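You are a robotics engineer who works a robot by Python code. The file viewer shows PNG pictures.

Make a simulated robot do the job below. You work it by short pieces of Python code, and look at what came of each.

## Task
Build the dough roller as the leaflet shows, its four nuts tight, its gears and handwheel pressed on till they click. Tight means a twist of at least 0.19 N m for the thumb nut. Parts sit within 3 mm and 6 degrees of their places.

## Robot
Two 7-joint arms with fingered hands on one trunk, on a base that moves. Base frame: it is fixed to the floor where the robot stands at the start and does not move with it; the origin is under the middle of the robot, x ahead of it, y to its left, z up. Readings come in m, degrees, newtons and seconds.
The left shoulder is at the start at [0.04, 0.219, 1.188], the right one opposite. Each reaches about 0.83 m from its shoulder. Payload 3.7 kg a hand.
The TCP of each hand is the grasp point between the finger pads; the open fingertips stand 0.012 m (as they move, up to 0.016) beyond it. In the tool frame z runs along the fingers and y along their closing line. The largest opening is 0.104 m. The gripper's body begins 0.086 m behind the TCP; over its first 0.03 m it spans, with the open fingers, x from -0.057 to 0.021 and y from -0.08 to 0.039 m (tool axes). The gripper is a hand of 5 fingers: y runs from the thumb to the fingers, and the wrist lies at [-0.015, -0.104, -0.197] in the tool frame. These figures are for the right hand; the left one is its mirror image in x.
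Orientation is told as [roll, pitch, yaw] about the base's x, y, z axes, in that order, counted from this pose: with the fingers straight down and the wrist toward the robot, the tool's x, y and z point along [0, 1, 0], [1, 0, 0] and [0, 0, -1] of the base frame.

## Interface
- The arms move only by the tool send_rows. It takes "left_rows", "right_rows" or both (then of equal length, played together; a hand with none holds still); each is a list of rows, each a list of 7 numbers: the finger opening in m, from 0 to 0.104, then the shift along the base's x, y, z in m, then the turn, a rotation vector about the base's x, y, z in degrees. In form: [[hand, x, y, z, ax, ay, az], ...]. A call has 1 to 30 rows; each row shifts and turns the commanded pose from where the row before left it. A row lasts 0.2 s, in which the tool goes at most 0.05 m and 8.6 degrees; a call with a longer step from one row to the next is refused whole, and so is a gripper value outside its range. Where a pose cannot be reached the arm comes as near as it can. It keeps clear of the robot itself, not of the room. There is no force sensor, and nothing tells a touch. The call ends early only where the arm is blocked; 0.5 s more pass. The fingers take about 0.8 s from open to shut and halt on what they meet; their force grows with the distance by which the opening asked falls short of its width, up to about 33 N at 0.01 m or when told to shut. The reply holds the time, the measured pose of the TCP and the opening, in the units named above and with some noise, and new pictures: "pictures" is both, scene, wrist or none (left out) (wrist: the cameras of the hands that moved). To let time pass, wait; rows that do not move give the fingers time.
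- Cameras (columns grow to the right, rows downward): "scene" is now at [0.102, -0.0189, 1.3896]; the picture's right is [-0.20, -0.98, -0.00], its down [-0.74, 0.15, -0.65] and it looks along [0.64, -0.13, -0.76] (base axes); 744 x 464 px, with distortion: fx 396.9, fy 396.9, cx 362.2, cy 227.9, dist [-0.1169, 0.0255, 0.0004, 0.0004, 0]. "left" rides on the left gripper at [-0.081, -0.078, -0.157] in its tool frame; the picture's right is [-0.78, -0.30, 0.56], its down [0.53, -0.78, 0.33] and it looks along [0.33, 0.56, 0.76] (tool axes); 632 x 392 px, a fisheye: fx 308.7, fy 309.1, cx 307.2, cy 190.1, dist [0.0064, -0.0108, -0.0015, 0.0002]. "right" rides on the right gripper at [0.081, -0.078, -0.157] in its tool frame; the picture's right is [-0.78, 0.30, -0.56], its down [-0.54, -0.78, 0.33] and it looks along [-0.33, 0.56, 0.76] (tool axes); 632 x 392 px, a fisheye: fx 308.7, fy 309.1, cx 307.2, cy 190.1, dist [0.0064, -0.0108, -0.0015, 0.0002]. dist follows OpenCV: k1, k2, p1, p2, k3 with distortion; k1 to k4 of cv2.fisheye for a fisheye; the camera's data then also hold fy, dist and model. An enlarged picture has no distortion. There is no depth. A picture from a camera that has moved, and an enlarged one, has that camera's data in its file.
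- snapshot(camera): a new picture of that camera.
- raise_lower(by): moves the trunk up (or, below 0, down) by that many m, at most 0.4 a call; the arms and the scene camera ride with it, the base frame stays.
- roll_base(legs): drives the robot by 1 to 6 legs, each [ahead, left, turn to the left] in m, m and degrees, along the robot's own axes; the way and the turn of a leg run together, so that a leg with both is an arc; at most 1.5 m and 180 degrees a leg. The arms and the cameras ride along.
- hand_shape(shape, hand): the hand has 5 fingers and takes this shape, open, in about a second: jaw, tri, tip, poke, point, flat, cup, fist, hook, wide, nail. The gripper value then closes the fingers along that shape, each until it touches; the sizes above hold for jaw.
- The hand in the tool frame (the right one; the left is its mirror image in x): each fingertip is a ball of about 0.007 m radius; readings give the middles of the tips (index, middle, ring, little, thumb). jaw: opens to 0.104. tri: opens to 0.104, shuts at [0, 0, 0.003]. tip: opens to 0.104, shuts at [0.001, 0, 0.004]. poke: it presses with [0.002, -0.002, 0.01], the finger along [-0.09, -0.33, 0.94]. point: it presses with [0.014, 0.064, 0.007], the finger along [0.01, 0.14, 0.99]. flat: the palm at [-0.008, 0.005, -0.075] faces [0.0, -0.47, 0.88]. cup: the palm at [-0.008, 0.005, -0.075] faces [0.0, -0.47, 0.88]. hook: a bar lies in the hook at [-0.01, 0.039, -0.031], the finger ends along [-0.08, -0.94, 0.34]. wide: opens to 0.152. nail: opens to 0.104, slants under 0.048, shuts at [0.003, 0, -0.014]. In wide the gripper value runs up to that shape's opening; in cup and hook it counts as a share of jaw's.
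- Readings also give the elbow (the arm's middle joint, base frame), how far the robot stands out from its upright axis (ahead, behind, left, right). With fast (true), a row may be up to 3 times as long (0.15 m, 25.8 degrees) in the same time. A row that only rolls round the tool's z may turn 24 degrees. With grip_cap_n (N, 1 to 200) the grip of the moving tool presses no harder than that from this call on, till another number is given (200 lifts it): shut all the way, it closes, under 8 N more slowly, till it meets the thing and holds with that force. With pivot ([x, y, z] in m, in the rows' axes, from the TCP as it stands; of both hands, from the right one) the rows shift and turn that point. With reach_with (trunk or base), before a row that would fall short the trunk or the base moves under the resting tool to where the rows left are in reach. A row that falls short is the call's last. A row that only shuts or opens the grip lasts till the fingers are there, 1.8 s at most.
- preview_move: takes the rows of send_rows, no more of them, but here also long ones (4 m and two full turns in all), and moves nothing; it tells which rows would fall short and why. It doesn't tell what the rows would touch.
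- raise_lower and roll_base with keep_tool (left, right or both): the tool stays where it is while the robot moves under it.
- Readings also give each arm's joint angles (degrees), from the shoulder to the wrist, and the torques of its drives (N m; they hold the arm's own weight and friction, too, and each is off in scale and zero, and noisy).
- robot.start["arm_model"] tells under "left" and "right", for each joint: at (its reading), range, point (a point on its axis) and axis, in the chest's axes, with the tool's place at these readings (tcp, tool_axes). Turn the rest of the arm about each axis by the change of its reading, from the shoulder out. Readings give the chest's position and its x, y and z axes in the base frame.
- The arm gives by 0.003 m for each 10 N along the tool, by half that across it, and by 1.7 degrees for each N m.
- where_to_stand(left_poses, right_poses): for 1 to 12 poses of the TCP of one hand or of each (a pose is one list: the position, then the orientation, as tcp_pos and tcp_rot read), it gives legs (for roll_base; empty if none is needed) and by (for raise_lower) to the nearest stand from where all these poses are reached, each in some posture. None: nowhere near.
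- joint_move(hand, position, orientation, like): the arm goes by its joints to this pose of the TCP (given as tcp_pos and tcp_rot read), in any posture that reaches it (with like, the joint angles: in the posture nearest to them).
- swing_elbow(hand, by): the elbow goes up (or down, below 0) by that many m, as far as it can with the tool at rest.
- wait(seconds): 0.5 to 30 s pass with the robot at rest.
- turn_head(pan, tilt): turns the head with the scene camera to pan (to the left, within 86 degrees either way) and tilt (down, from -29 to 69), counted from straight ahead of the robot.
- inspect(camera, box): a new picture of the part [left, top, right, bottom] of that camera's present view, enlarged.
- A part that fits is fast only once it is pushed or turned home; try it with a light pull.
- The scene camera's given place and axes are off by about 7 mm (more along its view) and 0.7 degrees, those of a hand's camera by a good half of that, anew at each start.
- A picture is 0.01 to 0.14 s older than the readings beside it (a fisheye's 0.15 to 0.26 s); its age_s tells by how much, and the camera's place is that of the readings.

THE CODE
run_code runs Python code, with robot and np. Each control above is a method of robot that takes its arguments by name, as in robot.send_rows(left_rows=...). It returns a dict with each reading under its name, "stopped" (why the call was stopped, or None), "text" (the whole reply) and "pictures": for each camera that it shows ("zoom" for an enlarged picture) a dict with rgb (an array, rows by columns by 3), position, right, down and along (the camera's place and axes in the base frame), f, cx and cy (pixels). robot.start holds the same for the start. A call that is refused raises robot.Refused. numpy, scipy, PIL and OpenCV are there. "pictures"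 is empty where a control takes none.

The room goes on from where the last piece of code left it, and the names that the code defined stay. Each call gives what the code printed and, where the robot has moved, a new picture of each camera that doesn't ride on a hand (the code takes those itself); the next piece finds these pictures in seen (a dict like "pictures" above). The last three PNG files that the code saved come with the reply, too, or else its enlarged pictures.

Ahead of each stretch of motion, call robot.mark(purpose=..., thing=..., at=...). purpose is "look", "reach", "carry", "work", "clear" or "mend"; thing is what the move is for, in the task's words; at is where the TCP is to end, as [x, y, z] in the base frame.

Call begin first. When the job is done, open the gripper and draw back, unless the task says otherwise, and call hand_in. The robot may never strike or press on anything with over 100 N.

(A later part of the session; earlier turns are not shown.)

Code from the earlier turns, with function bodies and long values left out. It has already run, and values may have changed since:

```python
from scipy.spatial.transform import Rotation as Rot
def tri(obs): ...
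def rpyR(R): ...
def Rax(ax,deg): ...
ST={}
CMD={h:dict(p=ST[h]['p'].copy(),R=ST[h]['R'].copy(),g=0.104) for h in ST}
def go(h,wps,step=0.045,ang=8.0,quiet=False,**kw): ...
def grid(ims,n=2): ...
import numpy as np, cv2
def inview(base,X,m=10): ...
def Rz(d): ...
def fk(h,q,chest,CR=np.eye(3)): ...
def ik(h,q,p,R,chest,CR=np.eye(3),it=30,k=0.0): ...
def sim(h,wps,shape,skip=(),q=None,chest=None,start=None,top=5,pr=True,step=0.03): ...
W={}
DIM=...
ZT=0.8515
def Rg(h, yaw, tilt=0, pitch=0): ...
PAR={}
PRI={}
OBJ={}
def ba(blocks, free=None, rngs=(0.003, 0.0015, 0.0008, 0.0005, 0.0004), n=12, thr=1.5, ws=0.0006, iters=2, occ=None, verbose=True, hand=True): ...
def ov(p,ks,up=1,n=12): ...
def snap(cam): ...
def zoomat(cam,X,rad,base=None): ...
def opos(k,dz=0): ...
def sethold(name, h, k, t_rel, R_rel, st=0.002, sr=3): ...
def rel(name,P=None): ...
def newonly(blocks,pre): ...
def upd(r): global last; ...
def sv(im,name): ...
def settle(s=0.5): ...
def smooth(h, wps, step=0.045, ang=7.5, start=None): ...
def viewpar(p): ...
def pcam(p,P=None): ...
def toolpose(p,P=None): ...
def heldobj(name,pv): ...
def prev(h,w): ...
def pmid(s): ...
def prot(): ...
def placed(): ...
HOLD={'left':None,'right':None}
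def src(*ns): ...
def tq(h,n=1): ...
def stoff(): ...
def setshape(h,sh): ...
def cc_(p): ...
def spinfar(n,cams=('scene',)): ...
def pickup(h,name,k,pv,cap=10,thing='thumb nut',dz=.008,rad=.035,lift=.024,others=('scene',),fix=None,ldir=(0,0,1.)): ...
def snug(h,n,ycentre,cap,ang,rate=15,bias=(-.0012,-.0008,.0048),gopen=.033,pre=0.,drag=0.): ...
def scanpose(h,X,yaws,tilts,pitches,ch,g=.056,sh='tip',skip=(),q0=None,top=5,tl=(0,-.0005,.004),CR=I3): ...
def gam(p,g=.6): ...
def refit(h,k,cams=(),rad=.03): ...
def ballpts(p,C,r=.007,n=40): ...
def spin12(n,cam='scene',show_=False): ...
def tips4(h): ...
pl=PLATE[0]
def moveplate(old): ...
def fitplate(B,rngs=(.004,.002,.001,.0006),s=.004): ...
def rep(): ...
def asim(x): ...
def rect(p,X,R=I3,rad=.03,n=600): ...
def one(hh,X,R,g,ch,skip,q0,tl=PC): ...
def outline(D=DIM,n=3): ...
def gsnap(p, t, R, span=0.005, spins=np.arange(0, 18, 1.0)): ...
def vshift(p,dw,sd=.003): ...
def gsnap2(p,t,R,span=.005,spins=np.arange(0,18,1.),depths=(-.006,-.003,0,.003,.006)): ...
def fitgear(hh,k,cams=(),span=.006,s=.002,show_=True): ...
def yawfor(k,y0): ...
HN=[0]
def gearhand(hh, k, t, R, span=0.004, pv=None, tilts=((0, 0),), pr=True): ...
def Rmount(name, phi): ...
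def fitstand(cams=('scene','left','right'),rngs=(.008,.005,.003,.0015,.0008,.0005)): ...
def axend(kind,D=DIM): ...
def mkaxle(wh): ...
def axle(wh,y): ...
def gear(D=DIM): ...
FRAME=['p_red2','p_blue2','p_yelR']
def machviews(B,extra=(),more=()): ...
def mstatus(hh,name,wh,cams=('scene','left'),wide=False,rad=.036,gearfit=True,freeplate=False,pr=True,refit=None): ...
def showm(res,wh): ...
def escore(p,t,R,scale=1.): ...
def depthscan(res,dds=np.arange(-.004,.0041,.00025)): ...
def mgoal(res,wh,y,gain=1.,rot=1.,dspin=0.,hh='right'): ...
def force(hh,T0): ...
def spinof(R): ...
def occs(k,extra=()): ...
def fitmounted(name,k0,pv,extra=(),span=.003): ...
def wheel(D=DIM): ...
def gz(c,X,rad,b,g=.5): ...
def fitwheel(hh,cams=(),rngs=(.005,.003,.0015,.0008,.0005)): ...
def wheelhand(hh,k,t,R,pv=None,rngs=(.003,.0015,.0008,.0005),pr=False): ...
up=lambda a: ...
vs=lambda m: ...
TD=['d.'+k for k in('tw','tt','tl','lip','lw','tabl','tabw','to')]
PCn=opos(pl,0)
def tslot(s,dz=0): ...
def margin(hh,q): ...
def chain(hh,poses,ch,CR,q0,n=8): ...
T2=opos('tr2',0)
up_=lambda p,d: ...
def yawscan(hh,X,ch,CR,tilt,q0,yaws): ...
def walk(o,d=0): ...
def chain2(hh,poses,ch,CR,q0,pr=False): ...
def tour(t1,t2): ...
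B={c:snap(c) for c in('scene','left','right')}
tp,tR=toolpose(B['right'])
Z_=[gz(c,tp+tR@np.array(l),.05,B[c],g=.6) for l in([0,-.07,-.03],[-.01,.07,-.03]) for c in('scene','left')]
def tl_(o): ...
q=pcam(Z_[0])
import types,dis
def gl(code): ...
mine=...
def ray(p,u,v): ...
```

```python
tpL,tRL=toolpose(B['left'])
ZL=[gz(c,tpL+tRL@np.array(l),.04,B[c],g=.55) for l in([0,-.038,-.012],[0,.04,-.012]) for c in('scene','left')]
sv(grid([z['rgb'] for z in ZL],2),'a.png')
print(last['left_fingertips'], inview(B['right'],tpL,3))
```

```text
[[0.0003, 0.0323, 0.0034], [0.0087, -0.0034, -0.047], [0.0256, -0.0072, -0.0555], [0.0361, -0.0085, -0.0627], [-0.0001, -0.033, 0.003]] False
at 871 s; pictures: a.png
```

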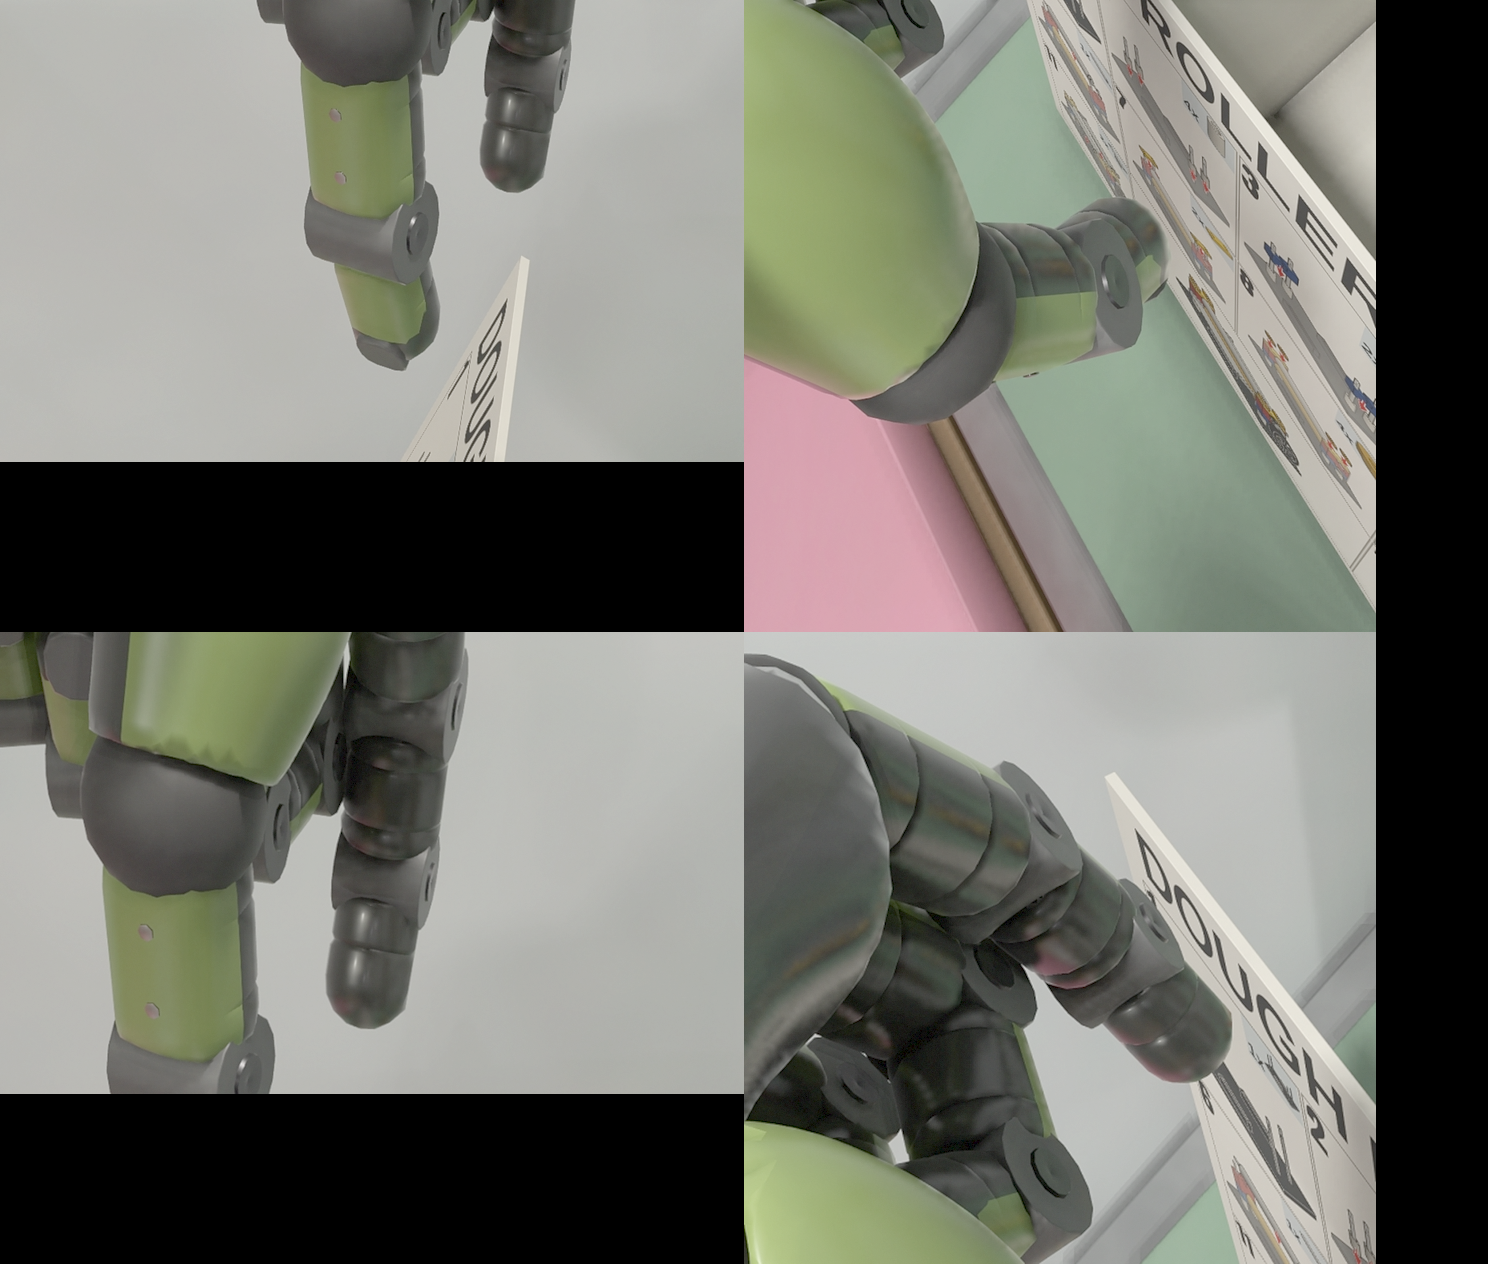

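```python
def tlL(o): X=tri(o)[0]; return (tRL.T@(np.array(X)-tpL)*1000).round(1), X
for nm,i,a,b in(('thumbIP',0,(419,235),(372,281)),('idxPIP',2,(458,77),(301,183)),('idxDIP',2,(432,248),(408,287))):
    l,X=tlL([(pcam(ZL[i]),*a),(pcam(ZL[i+1]),*b)]); q=pcam(ZL[i]); print(nm,l,'px/mm',round(q['f']/((X-q['position'])@q['along'])/1000,2))
X=tp+tR@np.array([.007,-.066,-.0276]); q=pcam(Z_[0]); print('thumb px/mm',q['f']/((X-q['position'])@q['along'])/1000, 'disc 87 px, link 93 px')
X=tp+tR@np.array([.0145,.0775,-.029]); q=pcam(Z_[3]); print('index px/mm',q['f']/((X-q['position'])@q['along'])/1000,'DIP disc 75 px, PIP 89 px')
```

```text
thumbIP [ -9.1 -42.5 -16.2] px/mm 5.95
idxPIP [-12.7  41.8 -33.6] px/mm 6.58
idxDIP [-9.2 39.1 -8.9] px/mm 6.25
thumb px/mm 4.812170332510677 disc 87 px, link 93 px
index px/mm 5.013091668668445 DIP disc 75 px, PIP 89 px
at 871 s; pictures: none, as the robot has not moved
```

```python
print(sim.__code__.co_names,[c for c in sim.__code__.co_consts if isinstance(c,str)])
print(last['chest axes'], W['backwall'], W['rightwall'][0][0]['c'], W['tray1'][1])
for k in TD: DIM[k[2:]]=PAR[k]
DIM['tabh']=.062
for i in(1,2): W[f'tray{i}']=OBJ[f'tr{i}'][0](PAR)
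BETA=15; CN=np.array([0,-.026,-.0015])
def trgrip(k):
    _,t,R=OBJ[k][0](PAR); Rh=R@Rg('right',0,0,-BETA); return t+R@np.array([-DIM['tw'],0,.0015])-Rh@CN,Rh
pG,RG_=trgrip('tr1'); print(pG.round(4),rpyR(RG_) if False else '')
def trslot(s,d,al):
    # pose of a tray whose tab is d deep in slot s, leaning al degrees outward
    R=prot()@Rz(0 if s>0 else 180)@Rax('y',al); top=np.array([PCn[0],PCn[1],ZT+DIM['T']+DIM['sh']])+prot()@np.array([s*DIM['sx'],0,0])
    if d>0: bot=top-R[:,2]*d/2-R[:,2]*d/2+R[:,2]*0+(R[:,2]-[0,0,R[2,2]])*d/2
    else: bot=top-[0,0,d]
    return bot-R@np.array([DIM['to'],0,-DIM['tabh']]),R
for s in(1,-1):
    t,R=trslot(s,.009,11); print(s,(prot().T@(t+R@np.array([-DIM['tw'],0,.0015])-[PCn[0],PCn[1],ZT])*1000).round(1))
```

```text
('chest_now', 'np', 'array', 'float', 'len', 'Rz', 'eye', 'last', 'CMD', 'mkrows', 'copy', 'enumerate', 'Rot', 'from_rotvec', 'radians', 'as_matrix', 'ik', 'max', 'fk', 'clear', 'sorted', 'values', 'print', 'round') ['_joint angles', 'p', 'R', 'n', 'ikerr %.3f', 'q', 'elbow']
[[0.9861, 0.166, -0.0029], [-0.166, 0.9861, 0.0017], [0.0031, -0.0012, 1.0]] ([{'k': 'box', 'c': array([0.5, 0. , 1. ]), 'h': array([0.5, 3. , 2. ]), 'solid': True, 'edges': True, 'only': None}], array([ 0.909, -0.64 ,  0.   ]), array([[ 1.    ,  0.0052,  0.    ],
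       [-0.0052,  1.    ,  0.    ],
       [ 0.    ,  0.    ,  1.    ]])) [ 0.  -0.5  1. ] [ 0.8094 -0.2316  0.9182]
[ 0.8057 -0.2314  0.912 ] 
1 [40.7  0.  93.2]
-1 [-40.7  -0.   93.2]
at 871 s; pictures: none, as the robot has not moved
```

```python
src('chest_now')
_,t1,R1=OBJ['tr1'][0](PAR); relT=(RG_.T@(t1-pG),RG_.T@R1)
def hand_for(t,R,rl=None):
    rl=rl or relT; Rh=R@rl[1].T; return t-Rh@rl[0],Rh
def trspheres(rl):
    S=[[x,y,.002,.003] for x in(-.028,0,.028) for y in np.linspace(-.07,.07,9)]+[[x,y,.012,.003] for x in(-.028,.028) for y in(-.07,.07)]+[[DIM['to'],y,z,.0035] for y in(-.027,0,.027) for z in(-.015,-.03,-.045,-.0585)]
    S=np.array(S,float); S[:,:3]=S[:,:3]@rl[1].T+rl[0]; return S
pP=pG-RG_[:,2]*.045
wa=smooth('right',[(pP,RG_,.078)],start=dict(CMD['right'],g=.104))
HOLD['right']=None
q,end,o,e=sim('right',wa+[(pG,None,None)],'tri',start=dict(CMD['right'],g=.104),top=6)
HOLD['right']=trspheres(relT); zT=R1[:,2]
pS_,RS_=hand_for(*trslot(1,-.004,12)); pI,RI=hand_for(*trslot(1,.009,11))
wb=[(pG+zT*.03,None,.051,.01)]+smooth('right',[(pS_+[.02,-.004,.012],RS_,None),(pS_,RS_,None)],start=dict(p=pG+zT*.03,R=RG_,g=.051))+[(pI,RI,None)]
q,end,o,e=sim('right',wb,'tri',q=q,start=dict(p=pG,R=RG_,g=.051),skip=('tray1',),top=8)
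print(pS_.round(4),pI.round(4))
HOLD['right']=None
for dx,dy in((0,0),(.02,-.05),(.02,-.09)):
    ch=np.array(last['chest position'])+[dx,dy,0]; CR=Rz(9.6); qq=q.copy(); print(dx,dy)
    for X,a in((T2+[-.005,0,-.006],(0,0,-17.6)),(T2+[-.005,0,.04],(0,0,-17.6)),(np.array([.62,-.38,1.03]),(60,0,-22)),(np.array([.53,-.25,1.03]),(120,0,-25)),(tslot(-1,.05),(170,0,-27)),(tslot(-1,.01),(170,0,-27))):
        qq,e=ik('right',qq,X,Rg('right',*a),ch,CR,it=80); print('  ',a,np.round(qq).astype(int).tolist(),round(e*1000),fk('right',qq,ch,CR)[2][3].round(2))
```

```text
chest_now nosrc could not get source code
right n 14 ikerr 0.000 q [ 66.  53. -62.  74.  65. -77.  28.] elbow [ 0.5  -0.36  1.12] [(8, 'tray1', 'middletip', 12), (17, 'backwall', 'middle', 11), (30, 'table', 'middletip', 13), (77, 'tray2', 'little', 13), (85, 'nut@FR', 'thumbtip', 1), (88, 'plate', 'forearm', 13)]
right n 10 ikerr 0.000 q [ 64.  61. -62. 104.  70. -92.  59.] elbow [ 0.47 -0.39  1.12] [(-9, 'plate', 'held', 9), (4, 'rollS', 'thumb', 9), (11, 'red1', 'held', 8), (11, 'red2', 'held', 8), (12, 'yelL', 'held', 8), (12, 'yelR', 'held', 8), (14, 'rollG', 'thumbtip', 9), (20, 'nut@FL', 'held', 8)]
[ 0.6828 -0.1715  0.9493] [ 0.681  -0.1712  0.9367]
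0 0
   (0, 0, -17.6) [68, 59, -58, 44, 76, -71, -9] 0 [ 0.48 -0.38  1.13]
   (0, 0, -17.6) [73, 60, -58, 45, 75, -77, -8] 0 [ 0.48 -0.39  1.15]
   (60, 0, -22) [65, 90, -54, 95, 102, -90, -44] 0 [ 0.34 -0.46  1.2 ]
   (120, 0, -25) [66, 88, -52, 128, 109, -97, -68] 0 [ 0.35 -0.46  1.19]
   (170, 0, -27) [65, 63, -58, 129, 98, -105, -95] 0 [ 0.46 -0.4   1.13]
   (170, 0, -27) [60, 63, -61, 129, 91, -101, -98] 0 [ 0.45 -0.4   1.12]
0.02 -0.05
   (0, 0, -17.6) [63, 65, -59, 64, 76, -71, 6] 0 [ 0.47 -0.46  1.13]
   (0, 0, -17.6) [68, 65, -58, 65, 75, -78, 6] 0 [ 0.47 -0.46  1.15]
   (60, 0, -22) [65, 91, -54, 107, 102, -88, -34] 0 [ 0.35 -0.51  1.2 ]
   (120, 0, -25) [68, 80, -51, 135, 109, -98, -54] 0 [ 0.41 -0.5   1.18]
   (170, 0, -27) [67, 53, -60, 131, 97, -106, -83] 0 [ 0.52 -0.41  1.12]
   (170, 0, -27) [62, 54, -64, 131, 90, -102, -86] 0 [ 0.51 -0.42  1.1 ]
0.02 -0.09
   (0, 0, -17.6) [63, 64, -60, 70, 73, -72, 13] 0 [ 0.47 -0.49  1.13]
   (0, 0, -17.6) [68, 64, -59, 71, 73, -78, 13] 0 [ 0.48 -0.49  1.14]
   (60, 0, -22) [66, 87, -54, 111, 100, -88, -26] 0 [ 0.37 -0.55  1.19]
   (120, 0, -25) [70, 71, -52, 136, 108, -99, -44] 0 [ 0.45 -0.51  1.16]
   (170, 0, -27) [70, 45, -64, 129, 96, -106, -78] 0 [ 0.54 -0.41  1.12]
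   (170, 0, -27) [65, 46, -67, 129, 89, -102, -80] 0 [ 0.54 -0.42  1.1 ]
at 871 s; pictures: none, as the robot has not moved
```

```python
pP=pG-RG_[:,2]*.04-stoff()
robot.mark(purpose='reach',thing='tray',at=[float(v) for v in pG])
r=setshape('right','tri')
wa=smooth('right',[(pP,RG_,.078)]); print(prev('right',wa))
go('right',wa,ang=8.5); settle()
print(last['right_fingertips'],last['right_elbow'])
def fittray(k,cams=('right','scene','left'),rngs=(.004,.002,.001,.0007),free_obj=False):
    B={c:snap(c) for c in cams}; nb=[]; _,t,R=OBJ[k][0](PAR)
    for c in B:
        if not inview(B[c],t,3): continue
        p=gz(c,t+R@np.array([0,0,-.01]),.09,B[c],g=.7); p['ks']=[k]; p['occ']=placed(); nb.append((p,k))
        for m in viewpar(p)[:3]: PRI[m]=(0.,.003 if c!='scene' else .001)
    ba(nb,free=lambda m:(m.startswith('v(') and newonly(nb,[])(m)) or (free_obj and m.startswith(k+'.')),rngs=rngs,n=14,thr=1.)
    sv(grid([ov(p,[k],n=10) for p,_ in nb],2),'a.png'); return B
B=fittray('tr1'); tp,tR=toolpose(B['right']); print('tp-read',((tp-ST['right']['p'])*1000).round(1),'rot',np.degrees(Rot.from_matrix(tR@RG_.T).as_rotvec()).round(2),'to go',(tR.T@(pG-tp)*1000).round(1))
```

```text
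every row is in reach
left [0.6293 0.0642 1.231 ] [  0.3   0.1 -18.6] gap 0.0499 err [ 1.3 -0.3  1.1]
right [ 0.8152 -0.2322  0.9494] [ 0.2 17.6 -0.2] gap 0.0785 err [-1.7  0.3 -0.7]
[[0.009, 0.046, 0.0043], [-0.0084, 0.0462, 0.0035], [-0.0253, -0.007, -0.0559], [-0.0368, -0.0073, -0.0617], [-0.0001, -0.0473, 0.0022]] [0.5054, -0.3555, 1.129]
[('tr1', 'right', 149, 0.13), ('tr1', 'scene', 249, 0.11), ('tr1', 'left', 217, 0.13)]
tp-read [2.7 0.7 0.6] rot [ 0.   -0.11  0.21] to go [ 0.3 -0.5 39.5]
at 874 s; pictures: scene, a.png
```

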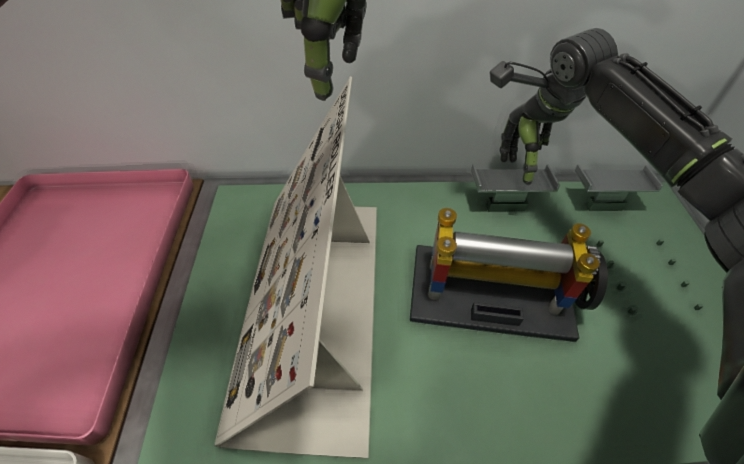

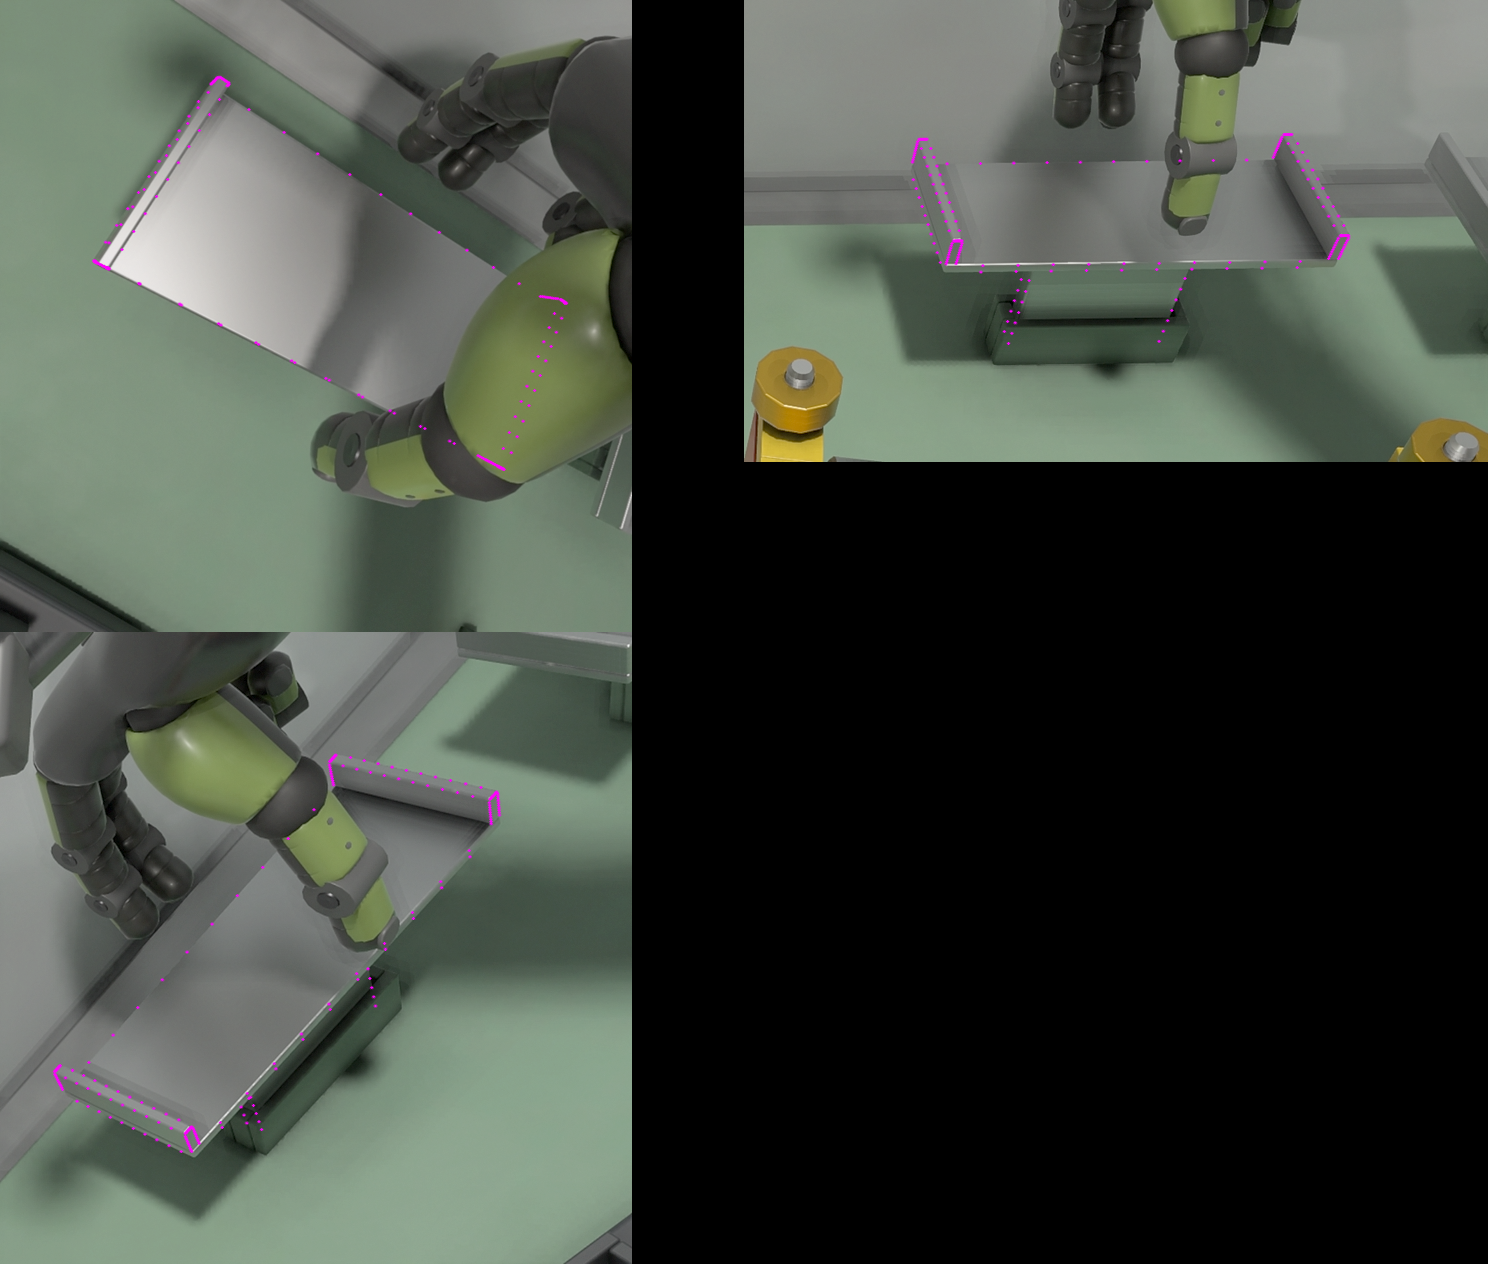

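```python
p_=CMD['right']['p']+(pG-tp)-RG_[:,2]*.001
go('right',[(p_,RG_,.072,.014)],quiet=True)
go('right',[(None,None,0.)],quiet=True,grip_cap_n=10); settle(); print(ST['right']['g'],last['right_fingertips'])
def trayhand(k0,old=None,cams=('right','scene','left'),mach=False,rngs=(.003,.0015,.0008,.0005),dims=(),pr=True,st=.003,sr=3):
    # fits the held tray in the right hand's frame from all cameras; with mach, the views are first tied to the machine
    B={c:snap(c) for c in cams}; pv=B['right']; nb=[]
    for c in B:
        for m in viewpar(B[c])[:3]: PRI[m]=(0.,.003 if c!='scene' else .001)
    if mach:
        for c in B:
            for X_,rad,ks_ in((pmid('L')-[0,0,.03],.062,FRAME+['studs']),(pmid('R')-[0,0,.03],.062,FRAME+['studs']),(opos(pl,.02),.15,[pl])):
                if not inview(B[c],X_,3): continue
                p=zoomat(c,X_,rad,B[c])
                tp,tR=toolpose(pv); ex=[(OBJ['tr1'][0](PAR)[0],tp+tR@old[0],tR@old[1])]+[W[k] for k in MOUNT]
                for k in ks_: q=dict(p); q['occ']=occs(k,ex); nb.append((q,k))
        vs=lambda m:m.startswith('v(') and newonly(nb,[])(m); ba(nb,free=vs,rngs=(.003,.0015,.0008),verbose=False,n=6)
    tp,tR=toolpose(pv)
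    if old is None: _,t,R=OBJ[k0][0](PAR); old=(tR.T@(t-tp),tR.T@R)
    HN[0]+=1; name=f'tray_h{HN[0]}'; sethold(name,'right','tray1',old[0],old[1],st,sr); kk=heldobj(name,pv); pg=[]; _,t,R=OBJ[kk][0](PAR)
    for c in B:
        X=t+R@np.array([0,0,-.02 if c!='right' else 0])
        if inview(B[c],X,3): p=gz(c,X,.088,B[c],g=.7); p['ks']=[kk]; p['occ']=occs(''); pg.append(p)
    nb2=nb+[(p,kk) for p in pg]; ba([(p,kk) for p in pg],free=lambda m:m.startswith(name+'.'),rngs=rngs[:2],verbose=False,n=14,thr=1.)
    fr=lambda m:m.startswith(name+'.') or m in dims or (m.startswith('v(') and newonly(nb2,[])(m))
    ba(nb2,free=fr,rngs=rngs[2:],verbose=False,n=8 if mach else 14,thr=1.)
    t2,R2=rel(name); _,t,R=OBJ[kk][0](PAR)
    if pr: print([(s[1][0],s[2],s[3]) for s in ba.stats if s[0].startswith('tray')],'near edge in tool',((t2+R2@np.array([-DIM['tw'],0,.0015]))*1000).round(1),'slip',((t2-old[0])*1000).round(1),np.degrees(Rot.from_matrix(R2@old[1].T).as_rotvec()).round(1),'world rot',np.degrees(Rot.from_matrix(R).as_rotvec()).round(1),'z',round((t[2]-ZT)*1000,1))
    sv(grid([ov(p,[kk]+([pl] if mach else []),n=8) for p in pg],2),'a.png'); return dict(name=name,kk=kk,pv=pv,ps=pg,B=B,nb=nb)
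MOUNT=[]
tr=trayhand('tr1')
```

```text
0.0384 [[0.0091, 0.0265, 0.0028], [-0.0084, 0.0158, 0.0023], [-0.0254, -0.0061, -0.0556], [-0.0363, -0.0082, -0.0624], [0.0004, -0.0336, 0.0028]]
[('r', 76, 0.17), ('s', 236, 0.13), ('l', 123, 0.27)] near edge in tool [ -0.3 -22.7  -0.3] slip [-1.4  0.2  0. ] [-3.  -0.2  0.2] world rot [-0.1 -0.4 -0.5] z 61.6
at 877 s; pictures: scene, a.png
```

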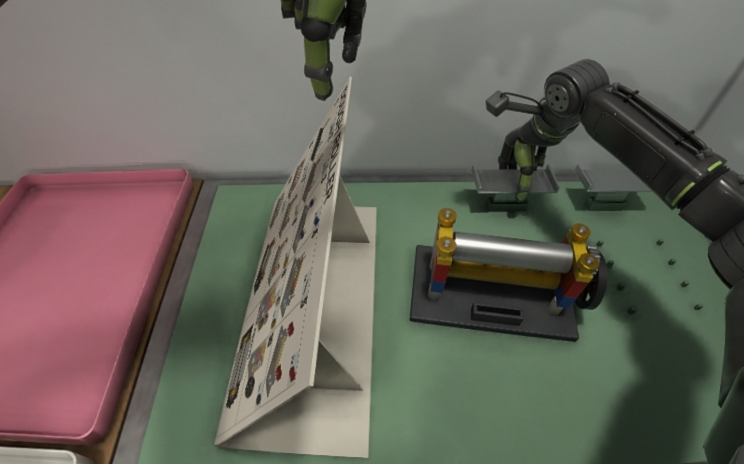

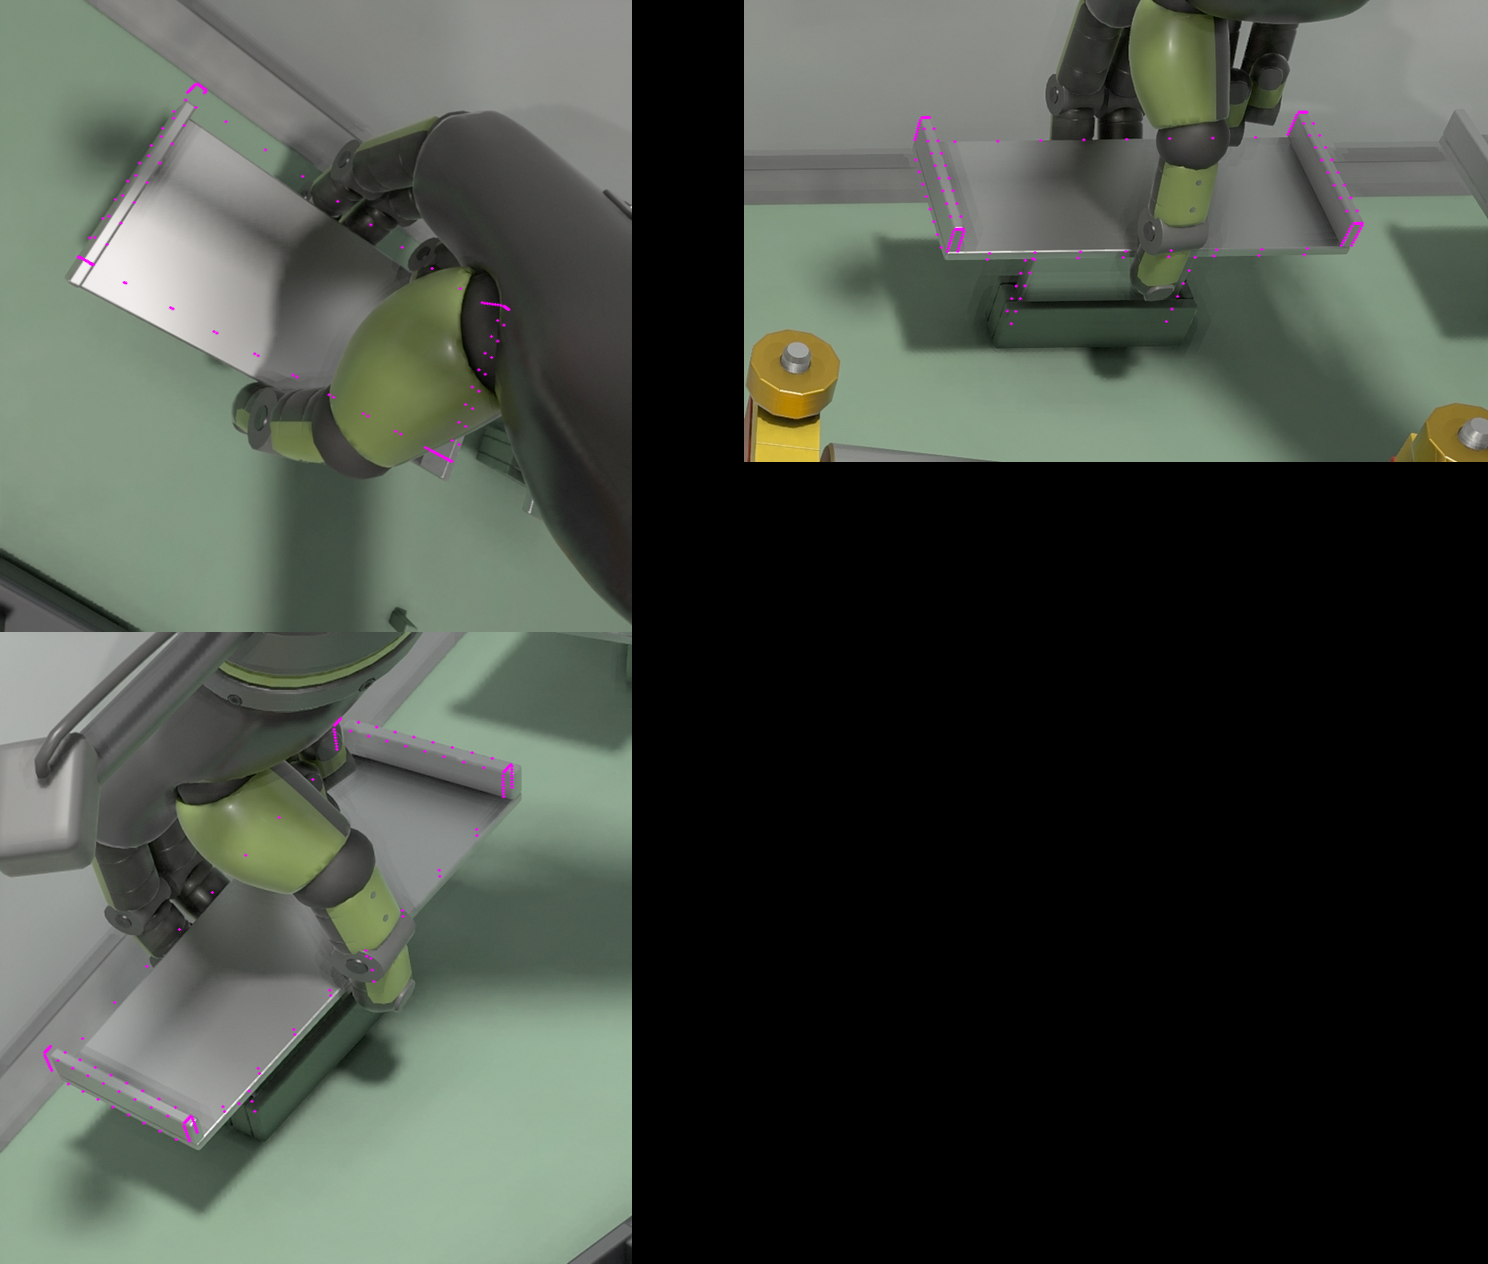

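```python
tp,tR=toolpose(tr['pv']); _,t,R=OBJ['tr1'][0](PAR); dR=Rax('y',-5.); piv=t+R@np.array([DIM['to'],0,-.06])
t_=piv+dR@(t-piv); R_=dR@R
tr=trayhand(None,old=(tR.T@(t_-tp),tR.T@R_),rngs=(.003,.0015,.001,.0006))
```

```text
[('r', 68, 0.12), ('s', 242, 0.11), ('l', 215, 0.19)] near edge in tool [  2.  -29.4  -0.2] slip [ 1.7 -1.7 -0.2] [ 2.1 -0.   0.1] world rot [ 0.1 -0.3 -0.4] z 62.8
at 877 s; pictures: a.png
```

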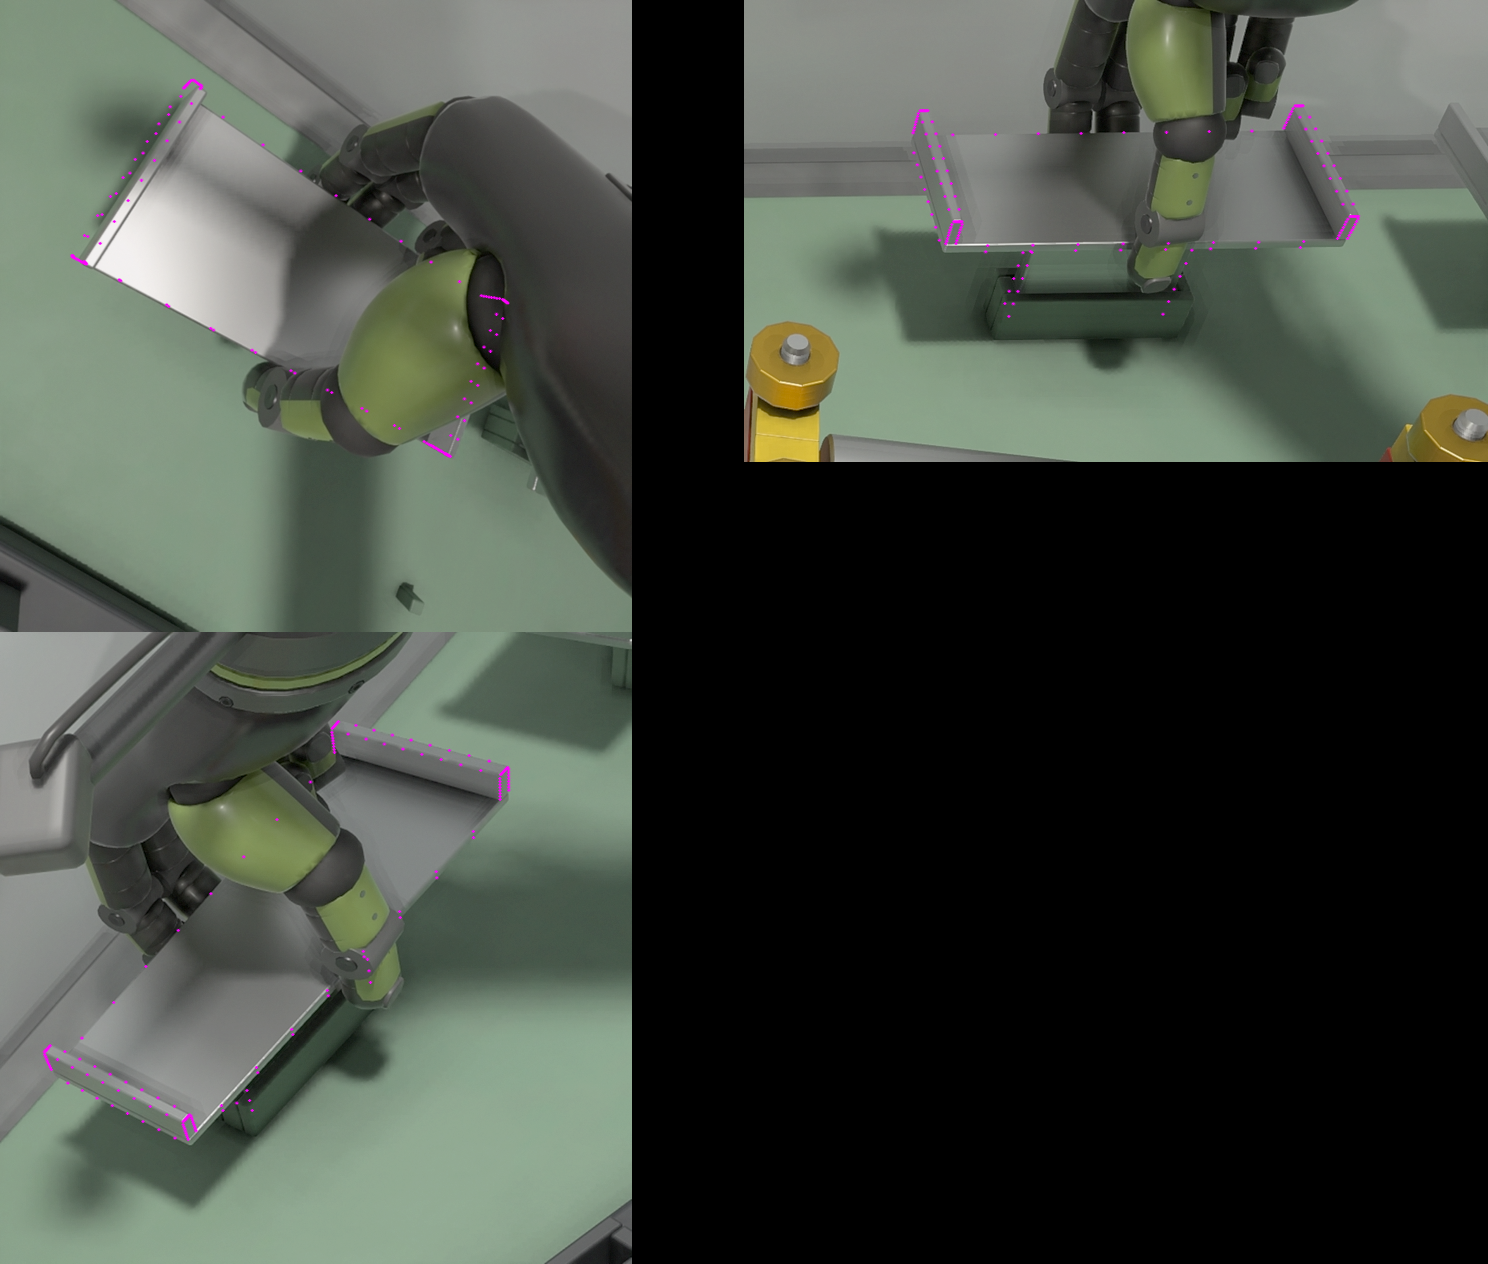

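```python
t2,R2=rel(tr['name'])
tr=trayhand(None,old=(t2+[-.0022,0,0],R2),mach=True,rngs=(.002,.0012,.001,.0006))
tp,tR=toolpose(tr['pv']); print('tp-read',((tp-ST['right']['p'])*1000).round(1),'err',((ST['right']['p']-CMD['right']['p'])*1000).round(1))
print([(s[0][:6],s[1][0],s[2],s[3]) for s in ba.stats if s[2]>20])
```

```text
[('r', 65, 0.23), ('s', 145, 0.1), ('l', 123, 0.23)] near edge in tool [  0.7 -28.9   1.5] slip [0.9 0.5 1.8] [ 0.2  0.  -0.1] world rot [ 0.1 -0.2 -0.3] z 63.3
tp-read [2.5 0.5 0.8] err [-2.1  0.  -0.8]
[('studs', 's', 52, 0.06), ('p_red2', 's', 45, 0.19), ('p_yelR', 's', 55, 0.08), ('studs', 's', 53, 0.11), ('plate3', 's', 227, 0.28), ('studs', 'l', 51, 0.04), ('p_red2', 'l', 48, 0.19), ('p_blue', 'l', 47, 0.12), ('p_yelR', 'l', 59, 0.13), ('studs', 'l', 54, 0.15), ('plate3', 'l', 270, 0.42), ('tray_h', 'r', 65, 0.23), ('tray_h', 's', 145, 0.1), ('tray_h', 'l', 123, 0.23)]
at 877 s; pictures: a.png
```

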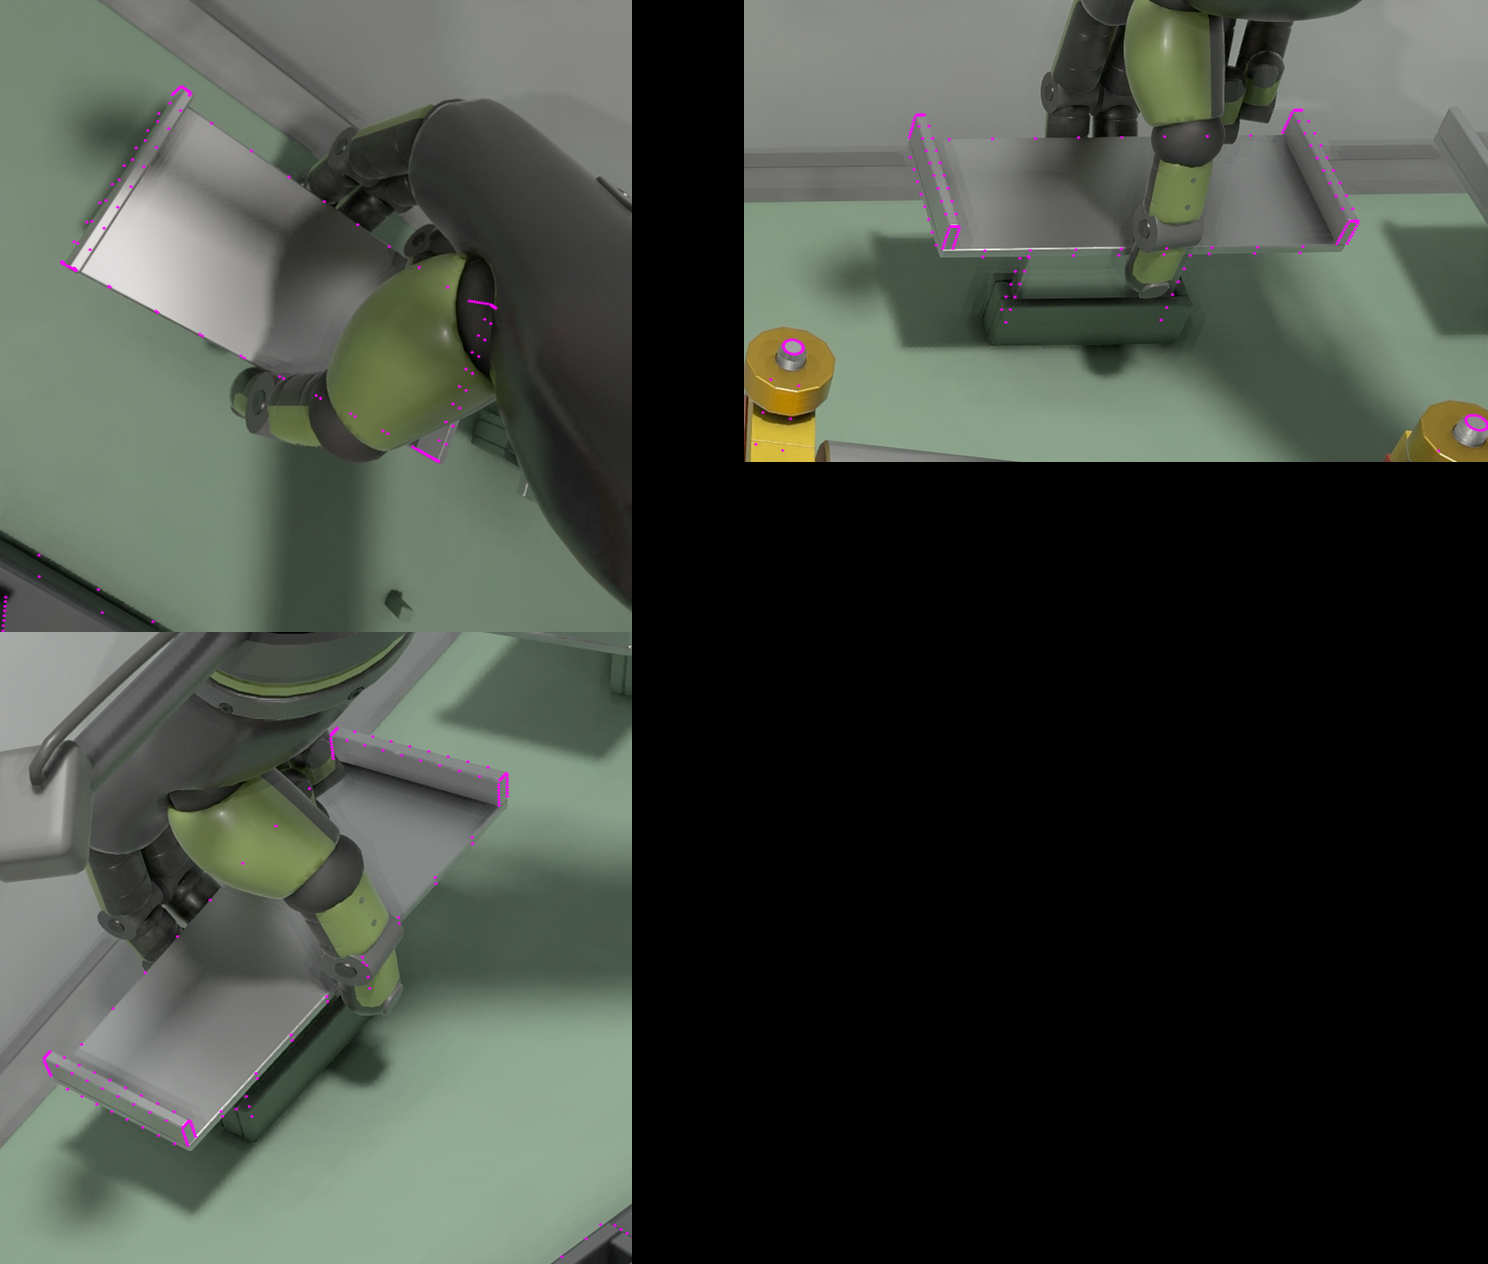

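```python
T0=tq('right'); p_=CMD['right']['p']+[0,0,.042]
robot.mark(purpose='carry',thing='tray',at=[float(v) for v in pI])
go('right',[(p_,None,None,.007)],quiet=True); settle(); print(ST['right']['g'],last['right_fingertips'],force('right',T0))
tr=trayhand(None,old=rel(tr['name']),rngs=(.003,.0015,.001,.0006))
_,t,R=OBJ[tr['kk']][0](PAR)
ZB=[gz(c,t+R@np.array([DIM['to'],0,-.05]),.045,tr['B'][c],g=.55) for c in('scene','left')]
sv(grid([ov(p,[tr['kk']],n=6) for p in ZB],2),'b.png')
```

```text
0.0309 [[0.0077, 0.0226, 0.004], [-0.0096, 0.0116, 0.0036], [-0.0249, -0.0049, -0.0655], [-0.0372, -0.005, -0.0713], [-0.0003, -0.0296, 0.003]] [-0.2  0.4 -0.2]
[('r', 146, 0.4), ('s', 171, 0.48), ('l', 159, 0.44)] near edge in tool [ -0.9 -27.7  -0.1] slip [-1.3  1.  -2.2] [-1.3  0.7 -0.9] world rot [ 1.  -1.5  0.2] z 108.7
at 879 s; pictures: scene, a.png, b.png
```

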